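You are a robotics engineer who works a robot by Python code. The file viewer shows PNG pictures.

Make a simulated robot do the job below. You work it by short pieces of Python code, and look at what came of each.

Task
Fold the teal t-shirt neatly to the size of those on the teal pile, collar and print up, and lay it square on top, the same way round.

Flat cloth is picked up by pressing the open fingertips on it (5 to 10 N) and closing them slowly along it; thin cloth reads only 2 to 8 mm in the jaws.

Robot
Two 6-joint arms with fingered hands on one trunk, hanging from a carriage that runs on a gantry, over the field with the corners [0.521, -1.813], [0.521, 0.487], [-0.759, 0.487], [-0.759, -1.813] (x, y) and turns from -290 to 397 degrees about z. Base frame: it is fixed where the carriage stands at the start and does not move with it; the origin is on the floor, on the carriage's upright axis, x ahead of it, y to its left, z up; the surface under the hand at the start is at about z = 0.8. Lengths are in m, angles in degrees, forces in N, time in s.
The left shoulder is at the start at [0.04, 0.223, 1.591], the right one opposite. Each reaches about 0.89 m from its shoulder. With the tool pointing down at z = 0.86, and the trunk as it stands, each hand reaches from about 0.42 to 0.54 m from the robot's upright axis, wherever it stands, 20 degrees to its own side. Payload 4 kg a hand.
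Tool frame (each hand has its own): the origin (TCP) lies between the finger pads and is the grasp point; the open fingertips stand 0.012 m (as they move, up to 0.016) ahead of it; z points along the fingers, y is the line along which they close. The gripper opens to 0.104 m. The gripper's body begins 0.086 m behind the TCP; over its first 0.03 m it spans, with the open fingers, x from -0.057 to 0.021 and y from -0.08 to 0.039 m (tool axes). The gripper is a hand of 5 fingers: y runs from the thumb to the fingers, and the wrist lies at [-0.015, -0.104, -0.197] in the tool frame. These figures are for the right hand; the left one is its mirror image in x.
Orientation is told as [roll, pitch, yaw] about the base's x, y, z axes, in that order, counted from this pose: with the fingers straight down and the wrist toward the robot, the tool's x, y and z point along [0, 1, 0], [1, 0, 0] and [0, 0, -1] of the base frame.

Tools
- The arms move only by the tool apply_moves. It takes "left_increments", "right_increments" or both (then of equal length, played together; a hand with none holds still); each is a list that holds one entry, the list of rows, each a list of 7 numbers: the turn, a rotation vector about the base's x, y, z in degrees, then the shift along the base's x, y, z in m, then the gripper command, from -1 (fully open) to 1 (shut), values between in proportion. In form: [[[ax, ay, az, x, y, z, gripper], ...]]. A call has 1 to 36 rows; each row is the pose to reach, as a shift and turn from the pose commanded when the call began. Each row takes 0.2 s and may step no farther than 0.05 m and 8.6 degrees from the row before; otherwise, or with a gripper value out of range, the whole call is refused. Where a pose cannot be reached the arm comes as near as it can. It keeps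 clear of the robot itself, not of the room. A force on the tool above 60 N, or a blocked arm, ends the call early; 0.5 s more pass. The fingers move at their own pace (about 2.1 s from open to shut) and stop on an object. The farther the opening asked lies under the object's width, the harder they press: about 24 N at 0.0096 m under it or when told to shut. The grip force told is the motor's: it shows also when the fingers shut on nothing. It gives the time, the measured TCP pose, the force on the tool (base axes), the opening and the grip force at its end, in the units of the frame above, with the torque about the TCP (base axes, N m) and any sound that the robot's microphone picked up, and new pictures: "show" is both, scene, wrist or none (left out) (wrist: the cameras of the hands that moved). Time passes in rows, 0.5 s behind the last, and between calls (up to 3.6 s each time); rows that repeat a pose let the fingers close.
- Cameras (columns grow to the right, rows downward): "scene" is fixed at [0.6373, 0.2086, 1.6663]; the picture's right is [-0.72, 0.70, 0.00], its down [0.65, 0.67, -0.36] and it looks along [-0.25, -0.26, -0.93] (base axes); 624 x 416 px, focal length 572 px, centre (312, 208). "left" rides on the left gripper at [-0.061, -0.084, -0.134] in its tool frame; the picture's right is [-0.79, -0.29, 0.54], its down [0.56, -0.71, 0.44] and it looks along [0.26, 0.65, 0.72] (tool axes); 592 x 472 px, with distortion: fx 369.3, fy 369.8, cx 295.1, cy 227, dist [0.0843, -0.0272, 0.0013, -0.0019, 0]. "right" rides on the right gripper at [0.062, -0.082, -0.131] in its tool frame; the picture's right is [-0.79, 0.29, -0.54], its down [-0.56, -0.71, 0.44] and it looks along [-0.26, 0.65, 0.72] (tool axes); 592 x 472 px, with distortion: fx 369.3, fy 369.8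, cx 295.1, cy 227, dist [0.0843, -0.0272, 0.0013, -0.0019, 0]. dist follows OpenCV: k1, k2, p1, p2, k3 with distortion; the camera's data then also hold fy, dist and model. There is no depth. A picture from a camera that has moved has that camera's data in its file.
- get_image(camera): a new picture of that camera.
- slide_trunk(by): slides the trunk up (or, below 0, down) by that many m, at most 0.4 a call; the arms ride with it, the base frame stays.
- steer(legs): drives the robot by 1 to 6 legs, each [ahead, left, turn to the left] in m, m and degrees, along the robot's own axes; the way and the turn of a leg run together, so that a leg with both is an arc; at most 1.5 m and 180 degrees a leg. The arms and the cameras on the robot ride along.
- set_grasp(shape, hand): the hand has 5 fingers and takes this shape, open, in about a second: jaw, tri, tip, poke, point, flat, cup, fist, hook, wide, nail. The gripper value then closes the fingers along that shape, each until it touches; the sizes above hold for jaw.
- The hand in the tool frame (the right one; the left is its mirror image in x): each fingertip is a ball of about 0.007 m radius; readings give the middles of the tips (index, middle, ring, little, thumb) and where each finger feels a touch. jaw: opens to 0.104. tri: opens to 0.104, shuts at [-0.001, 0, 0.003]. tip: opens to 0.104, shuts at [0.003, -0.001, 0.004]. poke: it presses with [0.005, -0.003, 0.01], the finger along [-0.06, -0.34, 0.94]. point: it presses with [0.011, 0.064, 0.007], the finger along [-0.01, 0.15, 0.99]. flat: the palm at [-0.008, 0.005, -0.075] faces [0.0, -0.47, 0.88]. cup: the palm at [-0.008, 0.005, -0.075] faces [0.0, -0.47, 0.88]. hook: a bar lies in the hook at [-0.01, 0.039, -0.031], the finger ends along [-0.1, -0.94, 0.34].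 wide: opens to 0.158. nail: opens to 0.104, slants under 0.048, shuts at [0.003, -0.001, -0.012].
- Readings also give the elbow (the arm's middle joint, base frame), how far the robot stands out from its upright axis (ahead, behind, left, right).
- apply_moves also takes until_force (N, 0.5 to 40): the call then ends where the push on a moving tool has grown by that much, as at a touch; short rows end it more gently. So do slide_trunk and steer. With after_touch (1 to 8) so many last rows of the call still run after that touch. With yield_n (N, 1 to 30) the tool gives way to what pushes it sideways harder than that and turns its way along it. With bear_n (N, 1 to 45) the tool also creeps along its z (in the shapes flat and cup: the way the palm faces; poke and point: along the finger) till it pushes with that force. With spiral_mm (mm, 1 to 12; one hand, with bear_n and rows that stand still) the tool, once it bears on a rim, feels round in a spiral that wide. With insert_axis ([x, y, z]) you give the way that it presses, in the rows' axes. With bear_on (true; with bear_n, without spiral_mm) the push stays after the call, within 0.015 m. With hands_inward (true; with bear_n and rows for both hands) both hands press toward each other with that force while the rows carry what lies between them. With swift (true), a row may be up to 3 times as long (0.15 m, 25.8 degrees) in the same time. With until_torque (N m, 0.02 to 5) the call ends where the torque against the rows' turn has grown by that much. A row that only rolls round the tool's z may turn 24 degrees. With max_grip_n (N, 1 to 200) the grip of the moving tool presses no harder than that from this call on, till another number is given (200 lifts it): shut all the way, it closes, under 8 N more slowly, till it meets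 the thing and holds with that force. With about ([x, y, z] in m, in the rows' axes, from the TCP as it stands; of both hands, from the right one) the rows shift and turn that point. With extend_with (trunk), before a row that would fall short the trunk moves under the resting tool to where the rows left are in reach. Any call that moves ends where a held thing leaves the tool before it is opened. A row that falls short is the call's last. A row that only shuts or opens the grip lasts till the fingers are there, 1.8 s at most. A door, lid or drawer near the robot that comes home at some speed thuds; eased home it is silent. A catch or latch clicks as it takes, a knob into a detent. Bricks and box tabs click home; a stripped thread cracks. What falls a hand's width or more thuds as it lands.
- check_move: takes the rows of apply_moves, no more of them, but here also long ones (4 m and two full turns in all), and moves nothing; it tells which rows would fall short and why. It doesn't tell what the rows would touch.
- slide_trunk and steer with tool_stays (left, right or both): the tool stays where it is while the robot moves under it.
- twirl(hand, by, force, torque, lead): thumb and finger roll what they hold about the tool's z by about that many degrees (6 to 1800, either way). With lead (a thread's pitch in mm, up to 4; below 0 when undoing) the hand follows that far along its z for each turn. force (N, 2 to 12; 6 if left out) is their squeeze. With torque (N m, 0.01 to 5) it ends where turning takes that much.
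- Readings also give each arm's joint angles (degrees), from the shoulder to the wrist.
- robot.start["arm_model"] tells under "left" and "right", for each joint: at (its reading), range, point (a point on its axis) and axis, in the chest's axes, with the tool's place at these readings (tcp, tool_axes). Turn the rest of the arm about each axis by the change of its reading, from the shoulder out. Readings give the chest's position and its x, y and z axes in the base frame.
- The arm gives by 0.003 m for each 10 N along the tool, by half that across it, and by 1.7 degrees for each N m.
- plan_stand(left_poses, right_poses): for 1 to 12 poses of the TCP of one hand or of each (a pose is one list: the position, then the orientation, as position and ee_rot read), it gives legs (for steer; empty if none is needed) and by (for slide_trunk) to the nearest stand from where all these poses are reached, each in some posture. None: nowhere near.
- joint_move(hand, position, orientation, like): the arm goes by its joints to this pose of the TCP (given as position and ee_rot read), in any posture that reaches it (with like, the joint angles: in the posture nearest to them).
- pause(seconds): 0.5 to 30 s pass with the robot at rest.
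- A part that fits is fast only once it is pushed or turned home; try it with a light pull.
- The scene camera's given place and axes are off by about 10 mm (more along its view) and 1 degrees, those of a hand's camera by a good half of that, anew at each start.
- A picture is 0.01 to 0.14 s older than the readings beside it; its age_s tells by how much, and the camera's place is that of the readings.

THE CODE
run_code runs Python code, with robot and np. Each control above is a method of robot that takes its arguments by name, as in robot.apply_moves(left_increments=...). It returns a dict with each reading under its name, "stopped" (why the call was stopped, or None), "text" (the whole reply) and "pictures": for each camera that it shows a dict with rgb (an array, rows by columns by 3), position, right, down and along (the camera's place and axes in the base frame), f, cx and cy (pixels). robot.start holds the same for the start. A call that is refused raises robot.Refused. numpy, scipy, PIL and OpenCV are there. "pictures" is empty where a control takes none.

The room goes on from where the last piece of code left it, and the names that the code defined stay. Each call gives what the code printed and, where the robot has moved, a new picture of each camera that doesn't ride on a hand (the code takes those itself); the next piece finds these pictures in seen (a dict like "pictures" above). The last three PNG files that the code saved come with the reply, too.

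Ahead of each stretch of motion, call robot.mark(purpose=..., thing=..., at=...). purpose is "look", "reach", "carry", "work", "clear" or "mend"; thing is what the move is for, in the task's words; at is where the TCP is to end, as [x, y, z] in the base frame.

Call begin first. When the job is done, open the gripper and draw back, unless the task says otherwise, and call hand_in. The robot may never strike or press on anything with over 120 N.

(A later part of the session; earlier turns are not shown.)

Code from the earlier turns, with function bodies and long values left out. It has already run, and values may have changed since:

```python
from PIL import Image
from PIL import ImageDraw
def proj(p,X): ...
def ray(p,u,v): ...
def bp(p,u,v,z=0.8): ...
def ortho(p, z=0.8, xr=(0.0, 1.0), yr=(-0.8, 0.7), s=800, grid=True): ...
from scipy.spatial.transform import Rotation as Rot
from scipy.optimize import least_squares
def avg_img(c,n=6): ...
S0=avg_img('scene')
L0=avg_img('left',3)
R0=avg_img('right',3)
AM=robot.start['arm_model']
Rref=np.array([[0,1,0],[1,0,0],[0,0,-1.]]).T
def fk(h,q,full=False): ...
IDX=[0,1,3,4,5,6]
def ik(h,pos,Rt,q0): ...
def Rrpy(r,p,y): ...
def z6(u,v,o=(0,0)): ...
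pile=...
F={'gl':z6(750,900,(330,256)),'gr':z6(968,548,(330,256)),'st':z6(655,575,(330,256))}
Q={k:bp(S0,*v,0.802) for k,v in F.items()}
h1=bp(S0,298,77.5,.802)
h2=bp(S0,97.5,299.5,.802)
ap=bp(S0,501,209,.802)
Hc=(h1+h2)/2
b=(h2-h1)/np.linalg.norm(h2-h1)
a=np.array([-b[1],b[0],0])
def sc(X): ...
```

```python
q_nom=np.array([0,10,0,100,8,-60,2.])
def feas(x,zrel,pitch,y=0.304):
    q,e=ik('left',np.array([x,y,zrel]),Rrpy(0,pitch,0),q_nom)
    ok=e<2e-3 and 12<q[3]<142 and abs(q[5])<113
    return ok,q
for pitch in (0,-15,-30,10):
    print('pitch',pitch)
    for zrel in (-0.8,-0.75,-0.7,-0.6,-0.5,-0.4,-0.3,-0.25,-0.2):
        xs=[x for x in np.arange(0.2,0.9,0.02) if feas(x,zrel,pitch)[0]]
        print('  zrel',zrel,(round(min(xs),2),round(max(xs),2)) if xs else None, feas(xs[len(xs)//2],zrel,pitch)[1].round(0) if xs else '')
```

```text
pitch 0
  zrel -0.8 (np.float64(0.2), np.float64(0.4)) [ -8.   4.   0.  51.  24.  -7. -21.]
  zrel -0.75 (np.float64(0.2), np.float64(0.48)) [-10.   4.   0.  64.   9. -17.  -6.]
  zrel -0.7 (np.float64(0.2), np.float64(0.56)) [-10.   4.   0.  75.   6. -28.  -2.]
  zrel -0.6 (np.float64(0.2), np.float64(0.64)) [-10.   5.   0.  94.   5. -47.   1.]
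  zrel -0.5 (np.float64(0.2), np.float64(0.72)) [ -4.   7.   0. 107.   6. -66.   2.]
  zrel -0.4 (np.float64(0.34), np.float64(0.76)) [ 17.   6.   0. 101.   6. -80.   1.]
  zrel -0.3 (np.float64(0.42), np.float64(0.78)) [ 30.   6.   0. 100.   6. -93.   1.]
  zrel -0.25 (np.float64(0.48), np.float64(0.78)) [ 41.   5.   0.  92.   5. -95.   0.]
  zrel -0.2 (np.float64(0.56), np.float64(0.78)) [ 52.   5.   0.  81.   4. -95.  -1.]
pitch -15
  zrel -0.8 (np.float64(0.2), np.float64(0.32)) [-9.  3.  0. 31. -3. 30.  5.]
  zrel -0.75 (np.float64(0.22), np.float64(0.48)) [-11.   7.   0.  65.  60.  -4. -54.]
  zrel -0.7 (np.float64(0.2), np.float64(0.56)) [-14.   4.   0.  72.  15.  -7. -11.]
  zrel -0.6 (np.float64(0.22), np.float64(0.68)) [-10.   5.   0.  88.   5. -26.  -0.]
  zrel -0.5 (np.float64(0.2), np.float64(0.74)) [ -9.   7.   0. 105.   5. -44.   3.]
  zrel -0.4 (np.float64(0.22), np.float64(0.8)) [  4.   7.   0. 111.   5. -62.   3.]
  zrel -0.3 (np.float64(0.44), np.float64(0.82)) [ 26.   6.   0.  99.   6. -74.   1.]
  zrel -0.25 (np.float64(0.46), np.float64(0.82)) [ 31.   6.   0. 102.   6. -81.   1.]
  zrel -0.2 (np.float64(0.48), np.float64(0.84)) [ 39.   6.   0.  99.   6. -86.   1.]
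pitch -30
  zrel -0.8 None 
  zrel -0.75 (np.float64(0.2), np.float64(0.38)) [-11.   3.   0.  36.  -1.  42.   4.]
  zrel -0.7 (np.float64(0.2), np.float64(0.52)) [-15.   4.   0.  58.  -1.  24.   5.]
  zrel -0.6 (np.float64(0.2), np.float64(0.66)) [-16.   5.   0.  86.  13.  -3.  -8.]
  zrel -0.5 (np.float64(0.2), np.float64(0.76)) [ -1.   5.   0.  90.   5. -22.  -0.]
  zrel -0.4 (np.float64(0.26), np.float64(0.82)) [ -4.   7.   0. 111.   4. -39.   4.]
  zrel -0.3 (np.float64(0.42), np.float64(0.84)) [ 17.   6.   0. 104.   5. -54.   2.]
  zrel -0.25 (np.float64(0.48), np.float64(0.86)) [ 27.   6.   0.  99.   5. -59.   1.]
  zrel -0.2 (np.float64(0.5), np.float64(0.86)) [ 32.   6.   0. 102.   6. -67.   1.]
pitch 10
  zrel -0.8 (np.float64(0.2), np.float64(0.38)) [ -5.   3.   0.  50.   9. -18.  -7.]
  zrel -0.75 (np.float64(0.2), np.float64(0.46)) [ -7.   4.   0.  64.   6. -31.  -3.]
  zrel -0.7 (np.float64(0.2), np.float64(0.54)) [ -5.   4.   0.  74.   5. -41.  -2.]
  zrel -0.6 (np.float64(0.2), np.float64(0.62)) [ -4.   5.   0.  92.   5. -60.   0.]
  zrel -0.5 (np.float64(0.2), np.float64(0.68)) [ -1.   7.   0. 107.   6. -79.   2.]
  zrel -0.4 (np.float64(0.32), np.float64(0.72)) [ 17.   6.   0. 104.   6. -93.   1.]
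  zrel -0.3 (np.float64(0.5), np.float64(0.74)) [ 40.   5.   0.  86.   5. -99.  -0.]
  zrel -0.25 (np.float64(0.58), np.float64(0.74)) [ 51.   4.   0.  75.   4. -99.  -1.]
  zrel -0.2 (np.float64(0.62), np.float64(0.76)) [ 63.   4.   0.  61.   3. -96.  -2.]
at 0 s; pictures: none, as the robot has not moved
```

```python
for zc in (1.44,1.40,1.36):
  for ur in (-0.70,):
    print('zc',zc,'ur',ur)
    q=q_nom.copy()
    for nm,u,z,pt,y in (('hover',-0.138,1.05-1.59+zc,0,.33),('pinch',-0.138,0.812,0,.33),('mid',-0.17,1.08,-15,.3),('top',-0.22,1.35,-30,.275),('top',-0.22,1.35,-30,.335),('rev',0.06,1.06,-25,.275),('rev',0.06,1.06,-25,.335),('end',-0.2,0.825,-30,.275),('end',-0.2,0.825,-30,.335),('out',-0.26,0.85,-30,.335)):
        q,e=ik('left',np.array([u-ur,y,z-zc]),Rrpy(0,pt,0),q_nom)
        print('  ',nm,y,q.round(0),round(e,3), 'elbow',(fk('left',q,True)[2][3]+[0,0,zc]).round(2))
```

```text
zc 1.44 ur -0.7
   hover 0.33 [ 14.   8.   0.  79.   9. -55.  -2.] 0.0 elbow [0.15 0.27 1.12]
   pinch 0.33 [ 18.   6.   0.  57.  10. -38.  -6.] 0.0 elbow [0.17 0.26 1.12]
   mid 0.3 [  5.   7.   0. 118.   5. -70.   4.] 0.0 elbow [0.1  0.27 1.1 ]
   top 0.275 [  33.   -1.    0.  144.   -2. -112.   -2.] 0.048 elbow [0.25 0.22 1.17]
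   top 0.335 [ 23.  40.   0. 144.  29. -96.  31.] 0.092 elbow [0.17 0.44 1.21]
   rev 0.275 [ 37.   0.   0.  60.   1. -36.  -0.] 0.0 elbow [0.27 0.23 1.18]
   rev 0.335 [ 38.   7.   0.  59.  11. -36.  -6.] 0.0 elbow [0.28 0.27 1.19]
   end 0.275 [-5.  1.  0. 73.  9. -1. -8.] 0.0 elbow [0.04 0.23 1.09]
   end 0.335 [ -5.   9.   0.  76.  37.  -5. -28.] 0.0 elbow [0.04 0.28 1.1 ]
   out 0.335 [-17.  10.   0.  87.  17.  -4.  -7.] 0.0 elbow [-0.03  0.28  1.11]
zc 1.4 ur -0.7
   hover 0.33 [ 14.   8.   0.  79.   9. -55.  -2.] 0.0 elbow [0.15 0.27 1.08]
   pinch 0.33 [ 15.   7.   0.  68.   9. -46.  -4.] 0.0 elbow [0.16 0.27 1.08]
   mid 0.3 [  8.   8.   0. 122.   6. -77.   4.] 0.0 elbow [0.12 0.27 1.07]
   top 0.275 [  40.   -1.    0.  144.   -3. -115.   -2.] 0.053 elbow [0.28 0.21 1.15]
   top 0.335 [  31.   40.    0.  144.   33. -102.   32.] 0.063 elbow [0.2  0.44 1.19]
   rev 0.275 [ 38.   1.   0.  66.   1. -42.  -0.] 0.0 elbow [0.28 0.23 1.15]
   rev 0.335 [ 39.   7.   0.  65.  10. -42.  -5.] 0.0 elbow [0.28 0.27 1.15]
   end 0.275 [-8.  1.  0. 83.  1. -8. -1.] 0.0 elbow [0.02 0.23 1.06]
   end 0.335 [-8.  9.  0. 83. 17. -8. -8.] 0.0 elbow [0.02 0.28 1.06]
   out 0.335 [-19.  11.   0.  94.   5.  -8.   6.] 0.0 elbow [-0.04  0.29  1.07]
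zc 1.36 ur -0.7
   hover 0.33 [ 14.   8.   0.  79.   9. -55.  -2.] 0.0 elbow [0.15 0.27 1.04]
   pinch 0.33 [ 14.   8.   0.  77.   9. -54.  -2.] 0.0 elbow [0.15 0.27 1.04]
   mid 0.3 [ 12.   9.   0. 125.   7. -85.   5.] 0.0 elbow [0.14 0.28 1.03]
   top 0.275 [  45.   -3.    0.  144.   -5. -115.   -4.] 0.134 elbow [0.3  0.21 1.14]
   top 0.335 [  37.   42.    0.  144.   37. -104.   34.] 0.007 elbow [0.22 0.45 1.18]
   rev 0.275 [ 40.   1.   0.  71.   1. -49.  -0.] 0.0 elbow [0.28 0.23 1.11]
   rev 0.335 [ 40.   8.   0.  70.  10. -48.  -4.] 0.0 elbow [0.28 0.27 1.12]
   end 0.275 [-10.   1.   0.  92.   1. -15.   0.] 0.0 elbow [0.01 0.23 1.02]
   end 0.335 [-10.  10.   0.  91.   9. -14.   1.] 0.0 elbow [0.01 0.28 1.02]
   out 0.335 [-21.  12.   0. 102.   1. -14.  11.] 0.0 elbow [-0.05  0.3   1.04]
at 0 s; pictures: none, as the robot has not moved
```

```python
TH=np.degrees(np.arctan2(b[1],b[0]))
def SP(al,u,z): 
    X=Hc+al*a+u*b; return np.array([X[0],X[1],z])
last={}
def rep(r,keys=('position','ee_rot','force','width','gripper_force','joint angles')):
    global last; last=r
    print('t',r['time'],'stopped',r['stopped'],'base',r.get('robot x, y, heading'),'chest',r.get('chest position'))
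    for h in ('left','right'): print(' ',h,{k:r.get(h+'_'+k) for k in keys})
def leg_to(x,y,hd,cur):
    th=hd-cur[2]; d=np.array([x-cur[0],y-cur[1]]); an=np.radians(cur[2]+th/2)
    l=np.array([[np.cos(an),np.sin(an)],[-np.sin(an),np.cos(an)]])@d
    if abs(th)>1e-3: l=l/np.sinc(th/360)
    return [float(l[0]),float(l[1]),float(th)]
st=SP(0.30,-0.75,0)
pL=SP(0.632,-0.138,0.812); pR=SP(0.025,-0.138,0.812)
print(st,pL,pR)
robot.mark(purpose='reach',thing='teal t-shirt',at=[float(pR[0]),float(pR[1]),1.06])
r=robot.steer(legs=[leg_to(st[0],st[1],TH,robot.start['robot x, y, heading'])]); rep(r)
r=robot.joint_move(hand='right',position=[float(pR[0]),float(pR[1]),1.06],orientation=[0,0,float(TH)],like=[20,6,0,65,6,-50,-2]); rep(r)
print(r['text'])
```

```text
[-0.288  0.     0.   ] [0.269 0.419 0.812] [ 0.358 -0.182  0.812]
t 2.2 stopped None base [-0.2839, 0.0004, 8.4] chest [-0.2856, 0.002, 1.5908]
  left {'position': [0.0751, 0.3763, 1.0149], 'ee_rot': [0.0, 0.0, 8.3], 'force': [0.1, 0.1, -0.1], 'width': 0.1036, 'gripper_force': 0.1, 'joint angles': [-12.3, 8.6, 0.0, 100.3, 7.2, -50.9, 1.9]}
  right {'position': [0.3617, 0.0359, 0.9932], 'ee_rot': [0.0, 0.0, 8.3], 'force': [-0.1, -0.2, 0.0], 'width': 0.1036, 'gripper_force': 0.0, 'joint angles': [41.2, -7.9, 0.0, 24.2, 163.8, 29.4, -165.3]}
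t 6.3 stopped None base [-0.2844, 0.0004, 8.4] chest [-0.2861, 0.002, 1.5905]
  left {'position': [0.0746, 0.3763, 1.0149], 'ee_rot': [0.0, 0.0, 8.3], 'force': [-0.4, -0.1, 0.1], 'width': 0.1036, 'gripper_force': 0.1, 'joint angles': [-12.3, 8.6, 0.0, 100.4, 7.2, -51.0, 2.0]}
  right {'position': [0.3576, -0.1822, 1.0603], 'ee_rot': [0.3, 0.0, 8.4], 'force': [-0.1, 0.0, -0.1], 'width': 0.1036, 'gripper_force': 0.2, 'joint angles': [21.9, 0.7, 0.0, 69.1, 1.2, -54.1, -0.4]}
time: 6.3
left_position: [0.0746, 0.3763, 1.0149]
left_ee_rot: [0.0, 0.0, 8.3]
left_force: [-0.4, -0.1, 0.1]
left_torque: [-0.01, -0.04, 0.0]
left_width: 0.1036
left_gripper_force: 0.1
left_shape: jaw
left_fingertips: [[-0.0116, 0.0576, 0.0033], [0.0098, 0.059, 0.0041], [0.0311, 0.0589, 0.0], [0.0552, 0.0548, -0.019], [0.0004, -0.0594, 0.0021]]
left_joint angles: [-12.3, 8.6, 0.0, 100.4, 7.2, -51.0, 2.0]
left_elbow: [-0.329, 0.273, 1.252]
right_position: [0.3576, -0.1822, 1.0603]
right_ee_rot: [0.3, 0.0, 8.4]
right_force: [-0.1, 0.0, -0.1]
right_torque: [0.03, -0.01, -0.01]
right_width: 0.1036
right_gripper_force: 0.2
right_shape: jaw
right_fingertips: [[0.0108, 0.0582, 0.0029], [-0.0104, 0.0582, 0.0042], [-0.0307, 0.0586, 0.0003], [-0.0549, 0.0548, -0.0182], [0.0002, -0.0585, 0.0014]]
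right_joint angles: [21.9, 0.7, 0.0, 69.1, 1.2, -54.1, -0.4]
right_elbow: [-0.059, -0.195, 1.283]
trunk travel left (down, up): [-0.764, 0.036]
robot x, y, heading: [-0.2844, 0.0004, 8.4]
stands out: [0.69, 0.09, 0.38, 0.34]
chest position: [-0.2861, 0.002, 1.5905]
chest axes: [[0.9894, 0.1452, -0.0001], [-0.1452, 0.9894, 0.0], [0.0, 0.0, 1.0]]
at 6 s; pictures: scene
```

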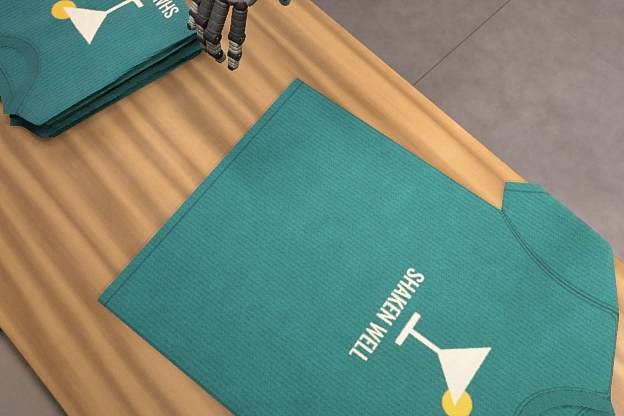

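```python
S1=avg_img('scene'); L1=avg_img('left',3); R1=avg_img('right',3)
def up(p,k=2): return Image.fromarray(p['rgb']).resize((p['rgb'].shape[1]*k,p['rgb'].shape[0]*k),Image.LANCZOS)
def hcat(*Is):
    W=sum(i.size[0] for i in Is); H=max(i.size[1] for i in Is); O=Image.new('RGB',(W,H)); x=0
    for i in Is: O.paste(i,(x,0)); x+=i.size[0]
    return O
def marks(I,pts,xr,yr,s,col=(255,0,0)):
    D=ImageDraw.Draw(I)
    for X in pts:
        c=(yr[1]-X[1])*s; r_=(xr[1]-X[0])*s; D.ellipse([c-3,r_-3,c+3,r_+3],fill=col)
    return I
pts=[SP(al,-0.138+du,0) for al in (0.025,0.632) for du in (-0.035,0,0.035)]
xr=(0.05,0.9);yr=(-0.75,0.6)
marks(ortho(S1,0.802,xr,yr,1000),pts,xr,yr,1000).save('a.png')
hcat(up(L1,1),up(R1,1)).save('b.png')
xr=(0.05,0.9);yr=(-0.75,0.7)
A=np.array(ortho(L1,0.802,xr,yr,900)); B=np.array(ortho(R1,0.802,xr,yr,900)); A[:,A.shape[1]*43//100:]=B[:,A.shape[1]*43//100:]
marks(Image.fromarray(A),pts,xr,yr,900).save('c.png')
```

```text
at 6 s; pictures: a.png, b.png, c.png
```

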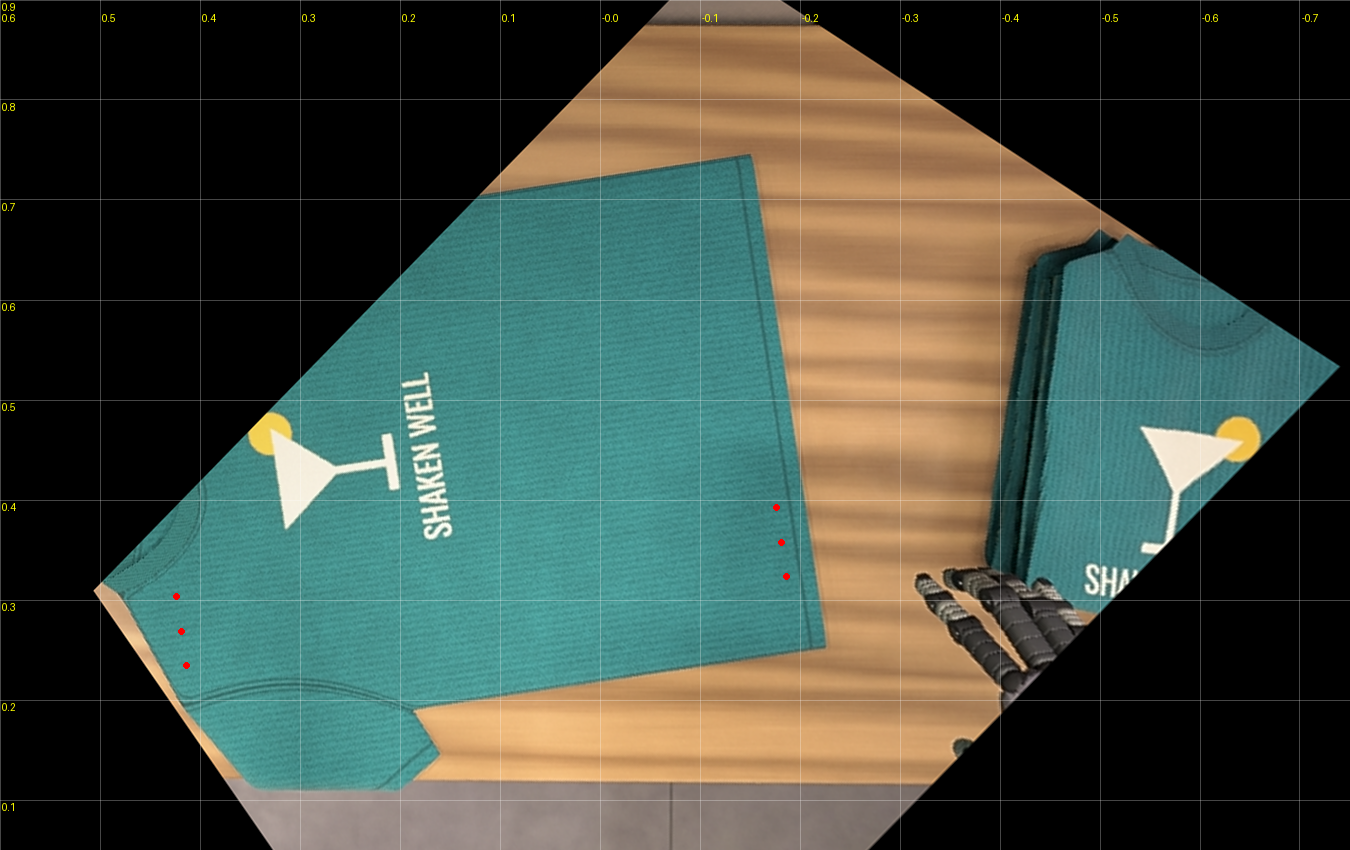

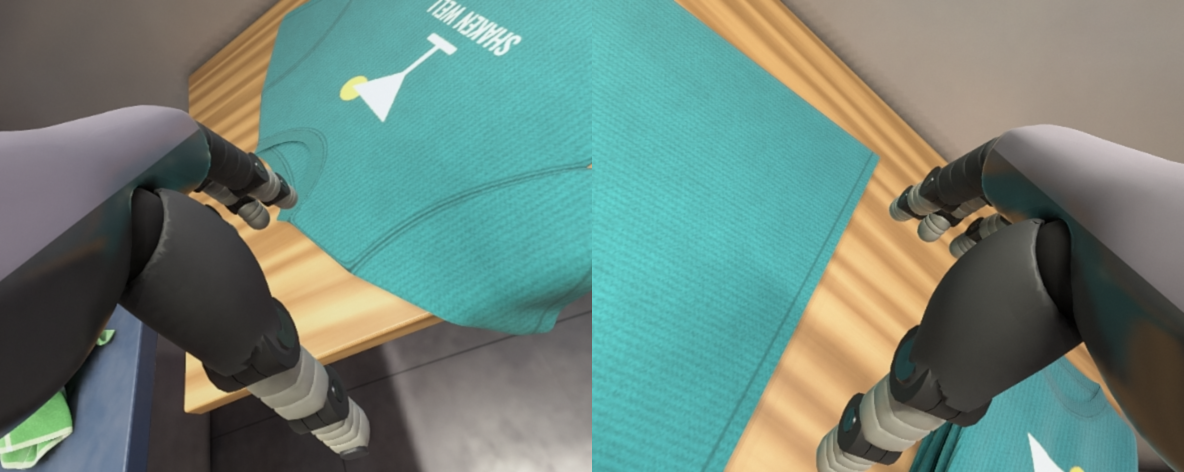

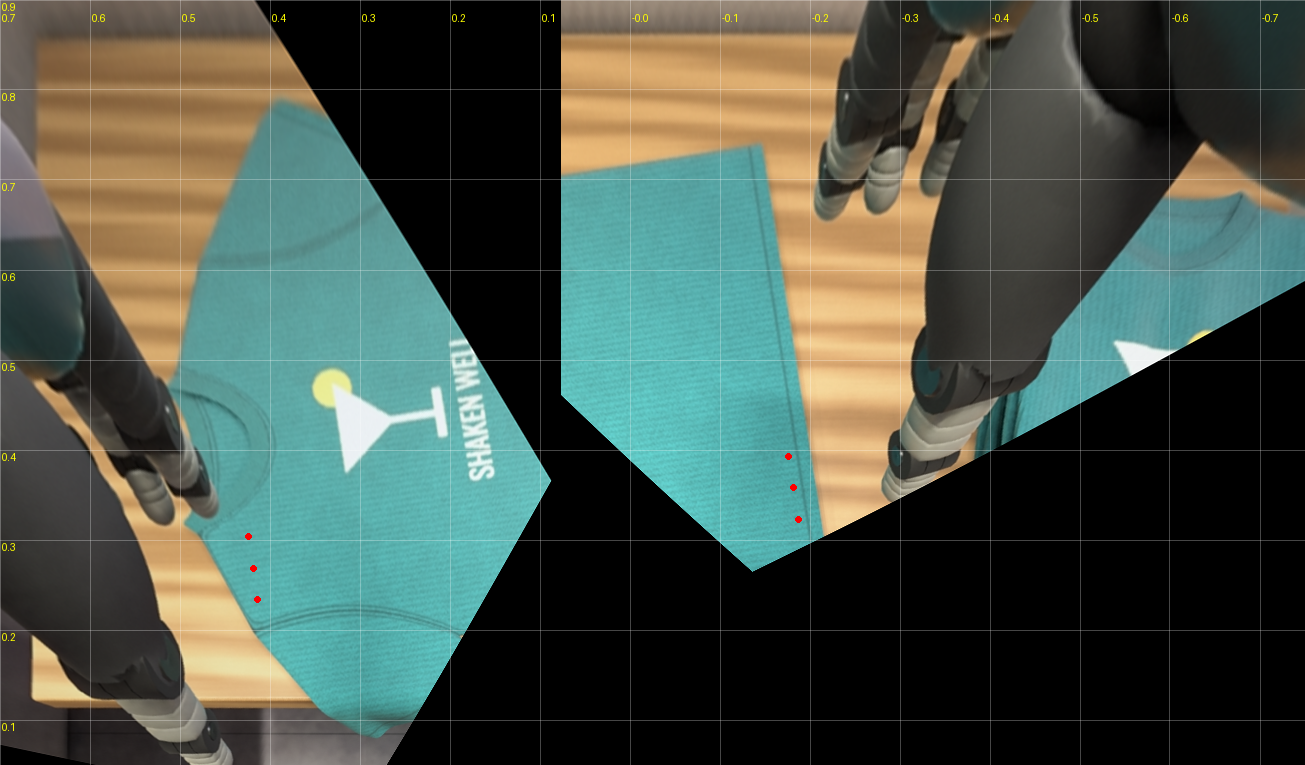

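```python
Image.fromarray(R1['rgb'][312:472,300:580]).resize((1400,800),Image.BICUBIC).save('a.png')
Image.fromarray(S1['rgb'][:160,:230]).resize((1380,960),Image.BICUBIC).save('b.png')
print(R1['position'])
```

```text
[ 0.268 -0.134  1.191]
at 6 s; pictures: a.png, b.png
```

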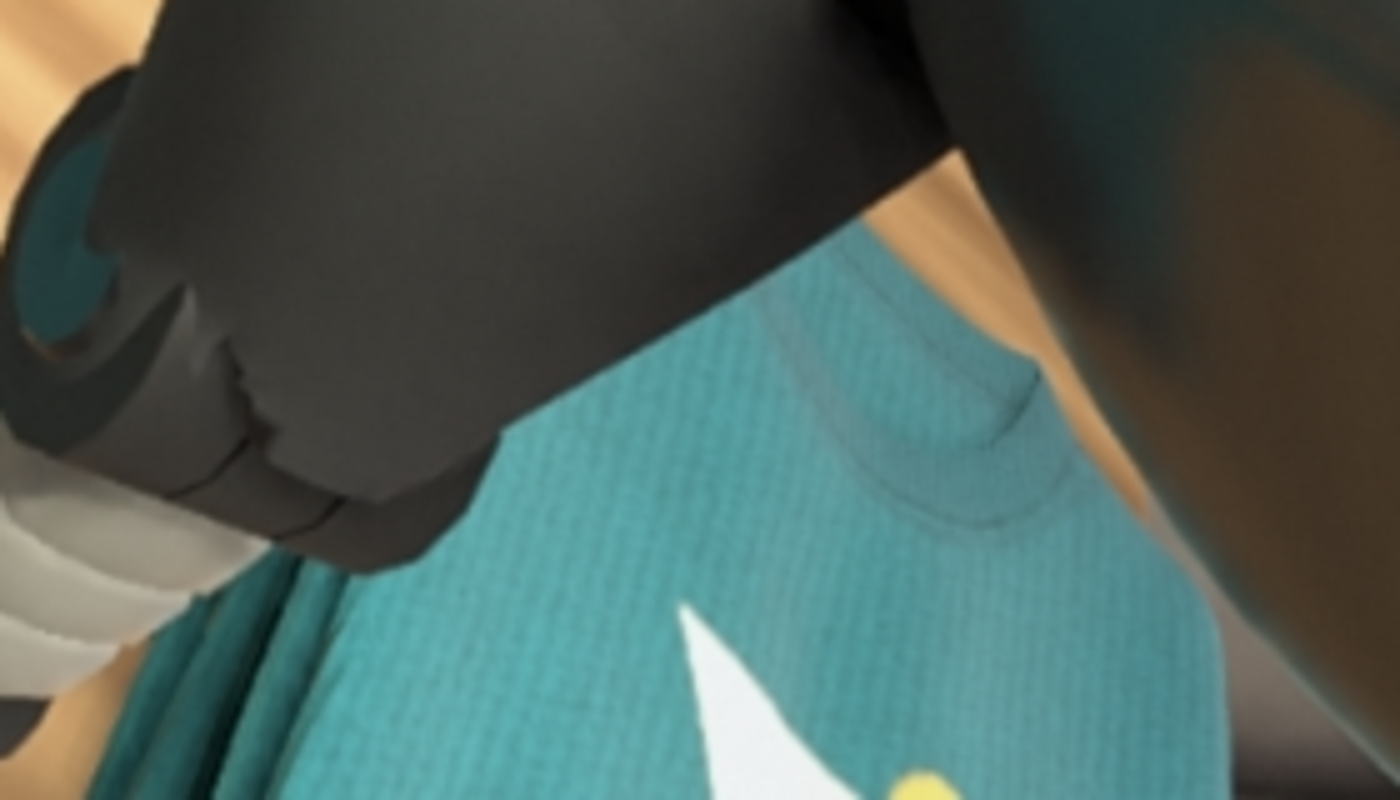

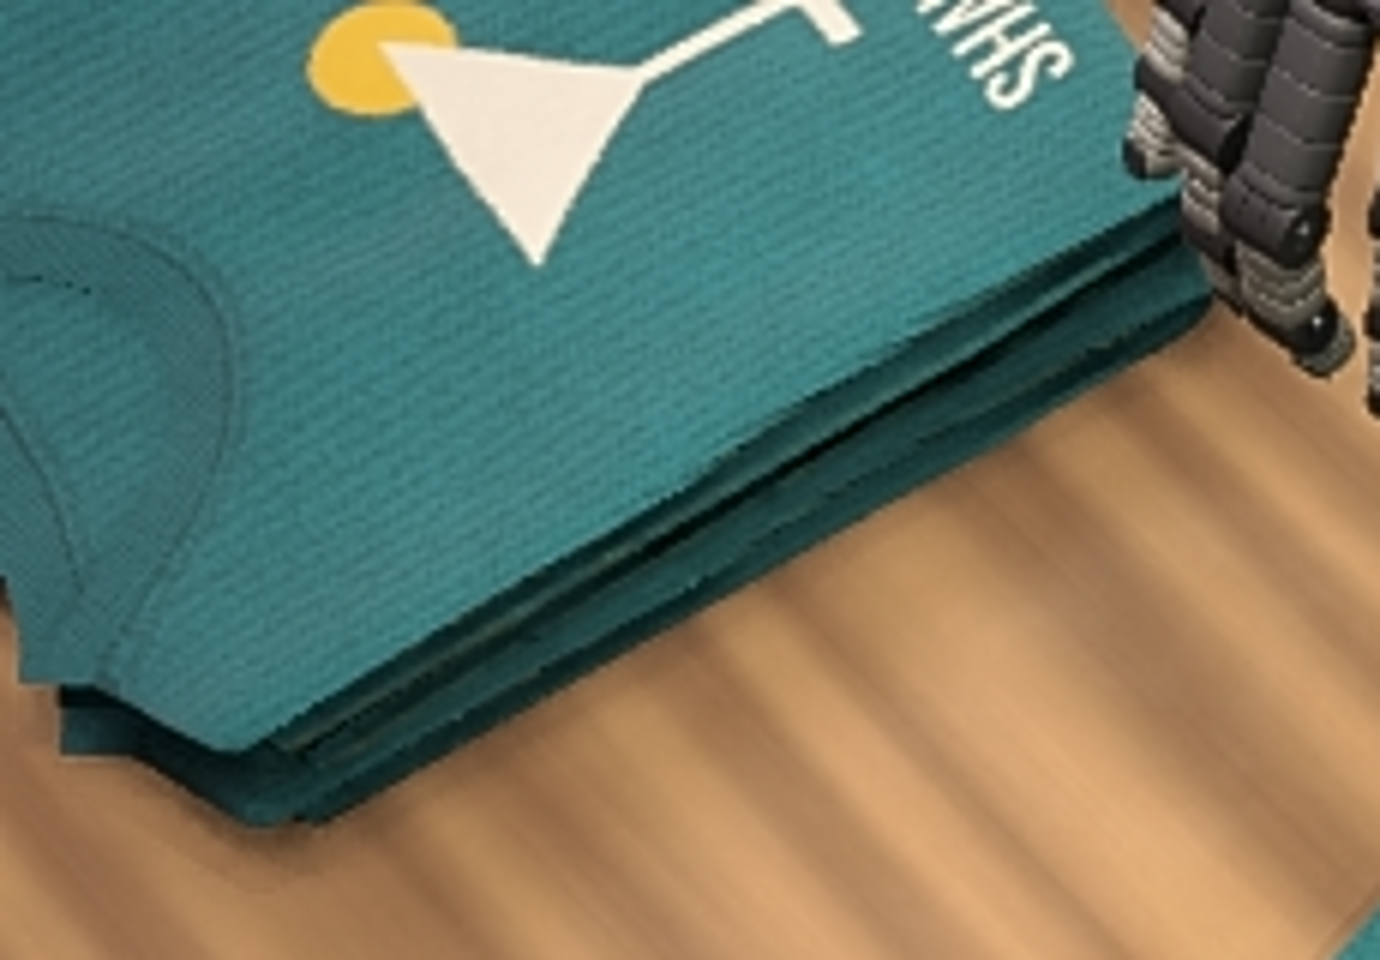

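```python
def z5(u,v,o): return ((u+.5)/5-.5+o[0],(v+.5)/5-.5+o[1])
def tri(obs):
    A=np.zeros((3,3)); B=np.zeros(3)
    for p,uv in obs:
        d=ray(p,*uv); M=np.eye(3)-np.outer(d,d); A+=M; B+=M@p['position']
    X=np.linalg.solve(A,B); return X,[ (proj(p,X)-np.array(uv)).round(1) for p,uv in obs]
print(tri([(S1,z6(538,267)),(R1,z5(680,600,(300,312)))]))
print('hem corner',tri([(S1,(97.5,299.5)),(R1,(879-592,157)),(R0,(575/2,630/2))]))
for z in (0.845,0.86):
    print(z,{k:bp(R1,*z5(*v,(300,312)),z)[:2].round(3) for k,v in dict(neckR=(1038,358),shR=(1205,600),edgeR=(1230,780),edgeL=(345,610),edgeL2=(275,780),glass=(680,600)).items()})
xr=(0.25,0.72);yr=(-0.75,-0.3)
hcat(ortho(S1,0.858,xr,yr,1500),ortho(R1,0.858,xr,yr,1500)).save('a.png')
```

```text
(array([ 0.486, -0.484,  0.859]), [array([1.5, 2.5]), array([4. , 2.2])])
hem corner (array([ 0.746, -0.147,  0.799]), [array([1.2, 2.2]), array([ 1.6, -0.4]), array([0.5, 2.9])])
0.845 {'neckR': array([ 0.642, -0.619]), 'shR': array([ 0.613, -0.691]), 'edgeR': array([ 0.566, -0.697]), 'edgeL': array([ 0.437, -0.401]), 'edgeL2': array([ 0.401, -0.394]), 'glass': array([ 0.494, -0.493])}
0.86 {'neckR': array([ 0.626, -0.598]), 'shR': array([ 0.598, -0.667]), 'edgeR': array([ 0.553, -0.672]), 'edgeL': array([ 0.43 , -0.389]), 'edgeL2': array([ 0.395, -0.383]), 'glass': array([ 0.484, -0.477])}
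at 6 s; pictures: a.png
```

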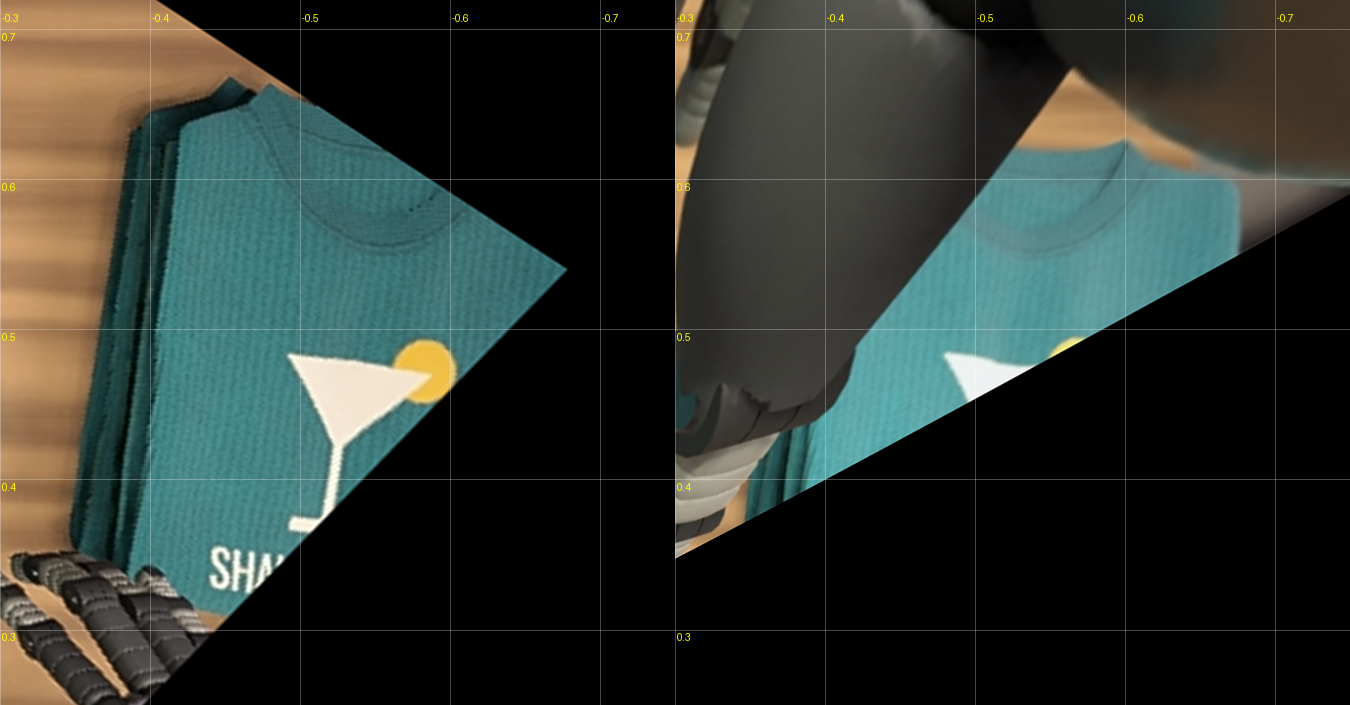

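```python
from scipy.spatial.transform import Slerp
def G(w): return float(np.clip(1-2*w/0.104,-1,1))
def Rof(rpy): return Rot.from_euler('xyz',rpy,degrees=True)
def cur(h,r=None):
    r=r or last; return np.array(r[h+'_position'],float),np.array(r[h+'_ee_rot'],float)
def rows_from(h,poses,start=None):
    p0,e0=start or cur(h); R0_=Rof(e0); out=[]
    for p,R_,g in poses:
        out.append([*np.degrees((R_*R0_.inv()).as_rotvec()),*(np.asarray(p)-p0),g])
    return [[[float(v) for v in row] for row in out]]
def ease(n):
    t=np.arange(1,n+1)/n; return 0.5*t+0.5*(3*t**2-2*t**3)
def line(h,p1,e1,g0,g1,n,start=None):
    p0,e0=start or cur(h); sl=Slerp([0,1],Rot.concatenate([Rof(e0),Rof(e1)]))
    return [(p0+(np.asarray(p1)-p0)*t,sl(min(t,1.0)),g0+(g1-g0)*min(t,1.0)) for t in ease(n)]
pL=SP(0.632,-0.136,0.812); pR=SP(0.025,-0.137,0.812)
g_open=G(0.058)
robot.mark(purpose='reach',thing='teal t-shirt',at=[float(v) for v in pL])
r=robot.apply_moves(left_increments=rows_from('left',line('left',[pL[0],pL[1],1.05],[0,0,TH],-1,g_open,7)),
                    right_increments=rows_from('right',line('right',[pR[0],pR[1],1.05],[0,0,TH],-1,g_open,7)))
rep(r)
r=robot.slide_trunk(by=-0.21); rep(r)
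print(r['left_fingertips'],r['right_fingertips'])
S2=avg_img('scene',3); L2=avg_img('left',2); R2=avg_img('right',2)
hcat(up(L2,1),up(R2,1)).save('b.png'); up(S2).save('a.png')
```

```text
t 8.1 stopped None base [-0.2844, 0.0004, 8.5] chest [-0.2861, 0.002, 1.5905]
  left {'position': [0.2715, 0.4185, 1.0505], 'ee_rot': [0.0, 0.0, 8.3], 'force': [0.3, -0.2, 0.4], 'width': 0.0581, 'gripper_force': 0.0, 'joint angles': [23.5, 6.9, 0.0, 64.7, 8.7, -51.5, -3.9]}
  right {'position': [0.3585, -0.1812, 1.0498], 'ee_rot': [-0.2, 0.0, 8.4], 'force': [-0.2, 0.0, 0.1], 'width': 0.0577, 'gripper_force': 0.0, 'joint angles': [22.3, 0.4, 0.0, 66.5, 0.4, -51.8, -0.3]}
t 11.2 stopped None base [-0.2844, 0.0004, 8.4] chest [-0.286, 0.002, 1.3811]
  left {'position': [0.2708, 0.4189, 0.8411], 'ee_rot': [0.1, 0.0, 8.3], 'force': [0.0, 0.2, 0.3], 'width': 0.0588, 'gripper_force': 0.1, 'joint angles': [23.3, 7.0, 0.0, 65.0, 8.6, -51.4, -3.8]}
  right {'position': [0.3589, -0.181, 0.8403], 'ee_rot': [-0.2, 0.0, 8.4], 'force': [-0.2, 0.0, 0.1], 'width': 0.0588, 'gripper_force': 0.1, 'joint angles': [22.4, 0.4, 0.0, 66.4, 0.4, -51.8, -0.3]}
[[-0.0084, 0.0364, 0.004], [0.01, 0.036, 0.0045], [0.029, 0.0368, -0.0006], [0.0511, 0.0362, -0.0126], [-0.0001, -0.0371, 0.0031]] [[0.0091, 0.0368, 0.0036], [-0.0093, 0.0363, 0.0043], [-0.0289, 0.0371, 0.0001], [-0.0504, 0.0364, -0.0126], [0.0, -0.037, 0.0031]]
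at 11 s; pictures: scene, b.png, a.png
```

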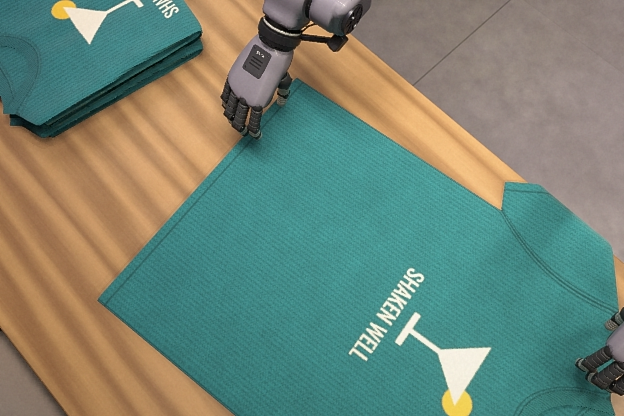

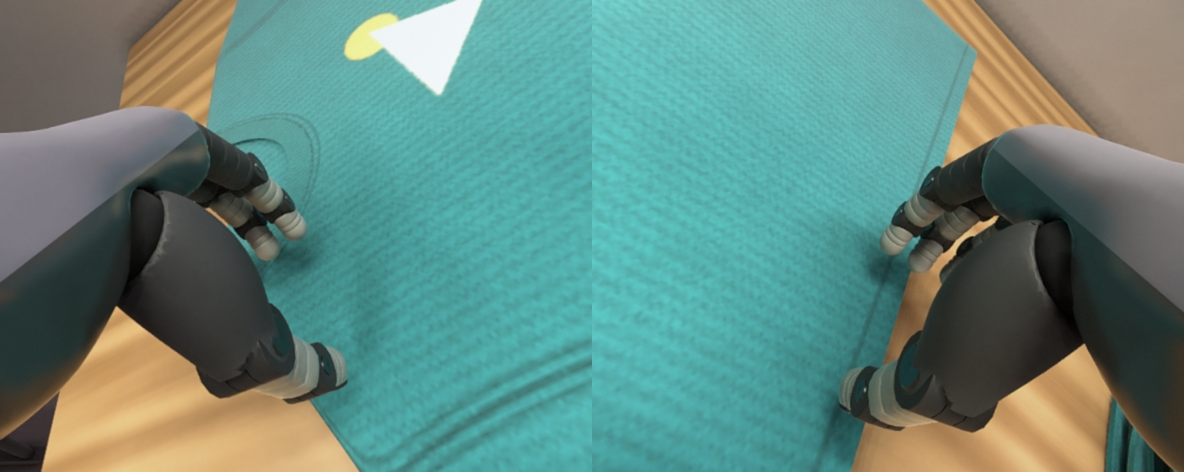

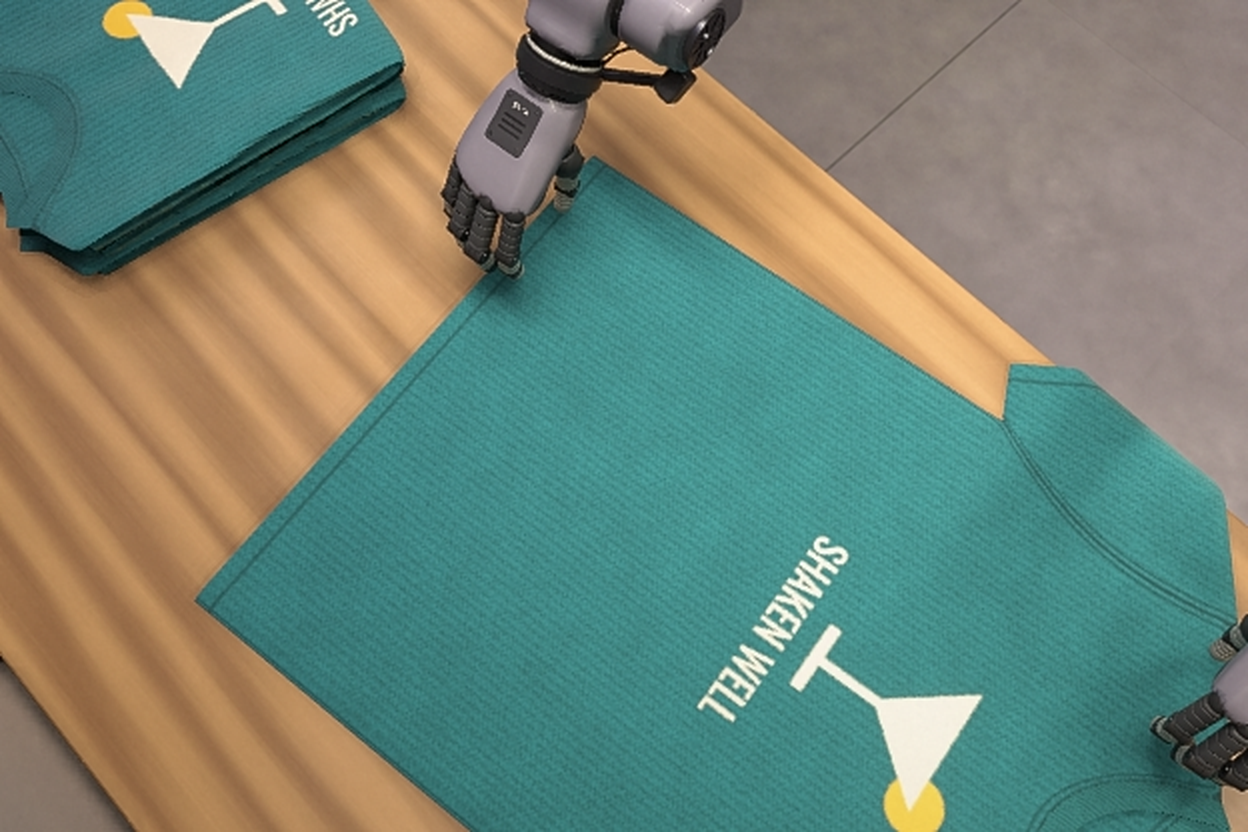

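```python
def tips(h,r=None):
    r=r or last; p,e=cur(h,r); R_=Rof(e).as_matrix()@Rref
    return p+np.array(r[h+'_fingertips'])@R_.T
xr=(0.15,0.55);yr=(0.2,0.55); A=marks(ortho(L2,0.802,xr,yr,1700),tips('left'),xr,yr,1700)
xr=(0.25,0.65);yr=(-0.32,0.03); B=marks(ortho(R2,0.802,xr,yr,1700),tips('right'),xr,yr,1700)
hcat(A,B).save('a.png')
```

```text
at 11 s; pictures: a.png
```

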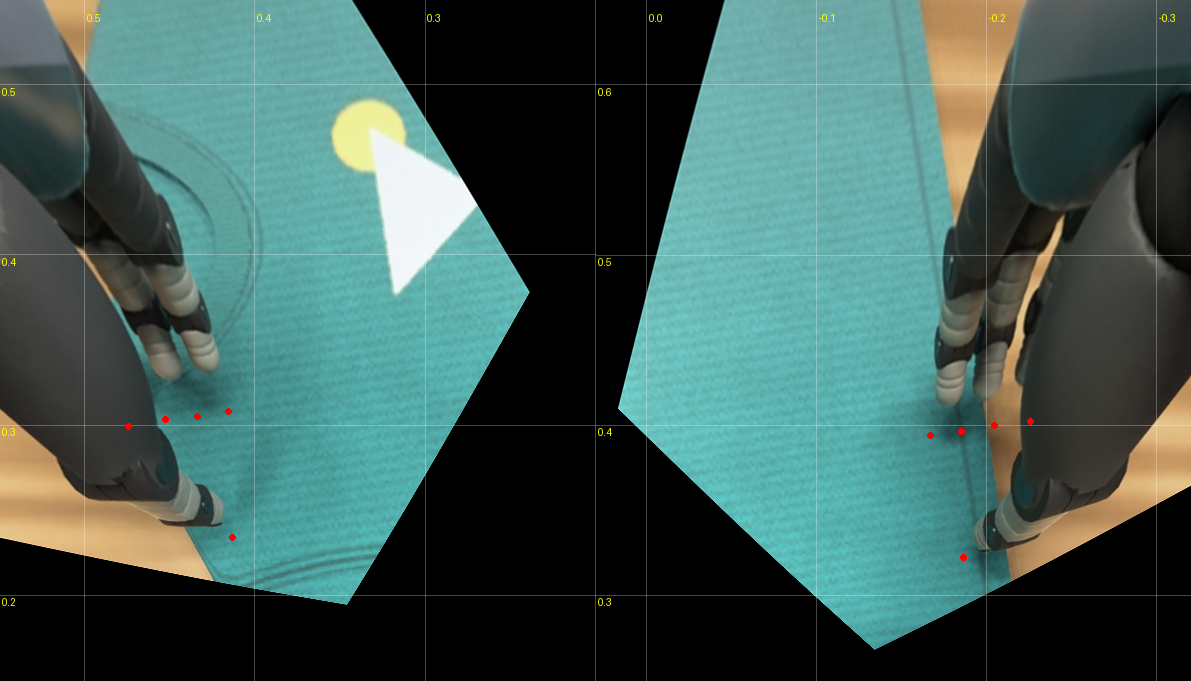

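```python
robot.mark(purpose='reach',thing='teal t-shirt',at=[float(v) for v in pL])
r=robot.apply_moves(left_increments=[[[0,0,0,0.003*t,0,-0.034*t,g_open] for t in (0.25,0.5,0.75,1)]],
                    right_increments=[[[0,0,0,0,0,-0.0332*t,g_open] for t in (0.25,0.5,0.75,1)]],until_force=3)
rep(r)
print([l for l in r['text'].split('\n') if 'touch' in l])
```

```text
t 13.2 stopped stopped in row 4 (right hand): the force on the tool changed by as much as was asked; the commanded pose now lies on the row's line, as far along as the tool got base [-0.2843, 0.0004, 8.4] chest [-0.286, 0.002, 1.381]
  left {'position': [0.2746, 0.4191, 0.8142], 'ee_rot': [0.0, -0.1, 8.3], 'force': [0.0, -0.2, 1.2], 'width': 0.0595, 'gripper_force': 0.1, 'joint angles': [25.2, 6.5, 0.0, 57.1, 8.9, -45.5, -5.0]}
  right {'position': [0.3601, -0.181, 0.8142], 'ee_rot': [-0.2, -0.1, 8.4], 'force': [-0.3, 0.0, 1.5], 'width': 0.0595, 'gripper_force': 0.1, 'joint angles': [23.5, 0.4, 0.0, 59.8, 0.4, -46.2, -0.4]}
[]
at 13 s; pictures: scene
```

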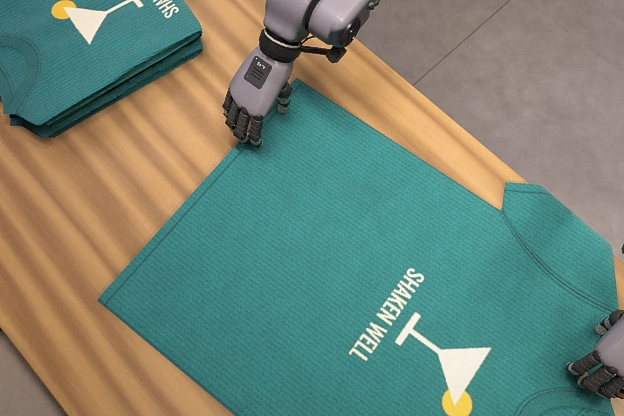

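```python
robot.mark(purpose='work',thing='teal t-shirt',at=[float(v) for v in pL])
gs=[g_open]*3+list(np.linspace(g_open,1,11)[1:])+[1]
rows=[[[0,0,0,0,0,0,float(g)] for g in gs]]
r=robot.apply_moves(left_increments=rows,right_increments=rows,bear_n=7); rep(r); print(r['text'])
def look(n=2,name=True):
    global Sx,Lx,Rx
    Sx=avg_img('scene',n); Lx=avg_img('left',n); Rx=avg_img('right',n)
    hcat(up(Lx,1),up(Rx,1)).save('b.png'); up(Sx).save('a.png')
look()
```

```text
t 18.9 stopped None base [-0.2844, 0.0004, 8.5] chest [-0.2851, 0.0022, 1.3811]
  left {'position': [0.277, 0.4195, 0.812], 'ee_rot': [0.1, -0.6, 8.3], 'force': [-0.6, -0.6, 8.8], 'width': 0.0105, 'gripper_force': 24.2, 'joint angles': [25.4, 6.5, 0.0, 56.2, 9.0, -44.4, -5.2]}
  right {'position': [0.363, -0.1805, 0.8122], 'ee_rot': [-0.2, -0.5, 8.4], 'force': [0.5, 0.7, 8.3], 'width': 0.0115, 'gripper_force': 24.3, 'joint angles': [23.7, 0.4, 0.0, 58.9, 0.4, -45.1, -0.4]}
time: 18.9
left_position: [0.277, 0.4195, 0.812]
left_ee_rot: [0.1, -0.6, 8.3]
left_force: [-0.6, -0.6, 8.8]
left_mean force: [0.33, -0.48, 6.42]
left_torque: [-0.01, -0.09, -0.02]
left_width: 0.0105
left_gripper_force: 24.2
left_shape: jaw
left_fingertips: [[-0.0066, 0.0117, 0.0029], [0.0107, 0.0118, 0.0027], [0.0268, 0.01, 0.0004], [0.0443, 0.0104, -0.0124], [-0.0014, -0.0025, 0.0]]
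left_joint angles: [25.4, 6.5, 0.0, 56.2, 9.0, -44.4, -5.2]
left_elbow: [-0.113, 0.292, 1.085]
right_position: [0.363, -0.1805, 0.8122]
right_ee_rot: [-0.2, -0.5, 8.4]
right_force: [0.5, 0.7, 8.3]
right_mean force: [0.43, 0.57, 6.42]
right_torque: [0.01, -0.08, 0.02]
right_width: 0.0115
right_gripper_force: 24.3
right_shape: jaw
right_fingertips: [[0.0071, 0.0121, 0.0025], [-0.0098, 0.0141, 0.0034], [-0.0271, 0.0102, 0.0016], [-0.0447, 0.0096, -0.0117], [0.0014, -0.0033, -0.0001]]
right_joint angles: [23.7, 0.4, 0.0, 58.9, 0.4, -45.1, -0.4]
right_elbow: [-0.05, -0.191, 1.078]
left joints allow a turn about the tool's z of: [40.0, -70.0]
right joints allow a turn about the tool's z of: [70.0, -50.0]
trunk travel left (down, up): [-0.554, 0.246]
robot x, y, heading: [-0.2844, 0.0004, 8.5]
stands out: [0.67, 0.09, 0.39, 0.34]
chest position: [-0.2851, 0.0022, 1.3811]
chest axes: [[0.9894, 0.1452, 0.0012], [-0.1452, 0.9894, 0.0001], [-0.0012, -0.0003, 1.0]]
at 19 s; pictures: scene, b.png, a.png
```

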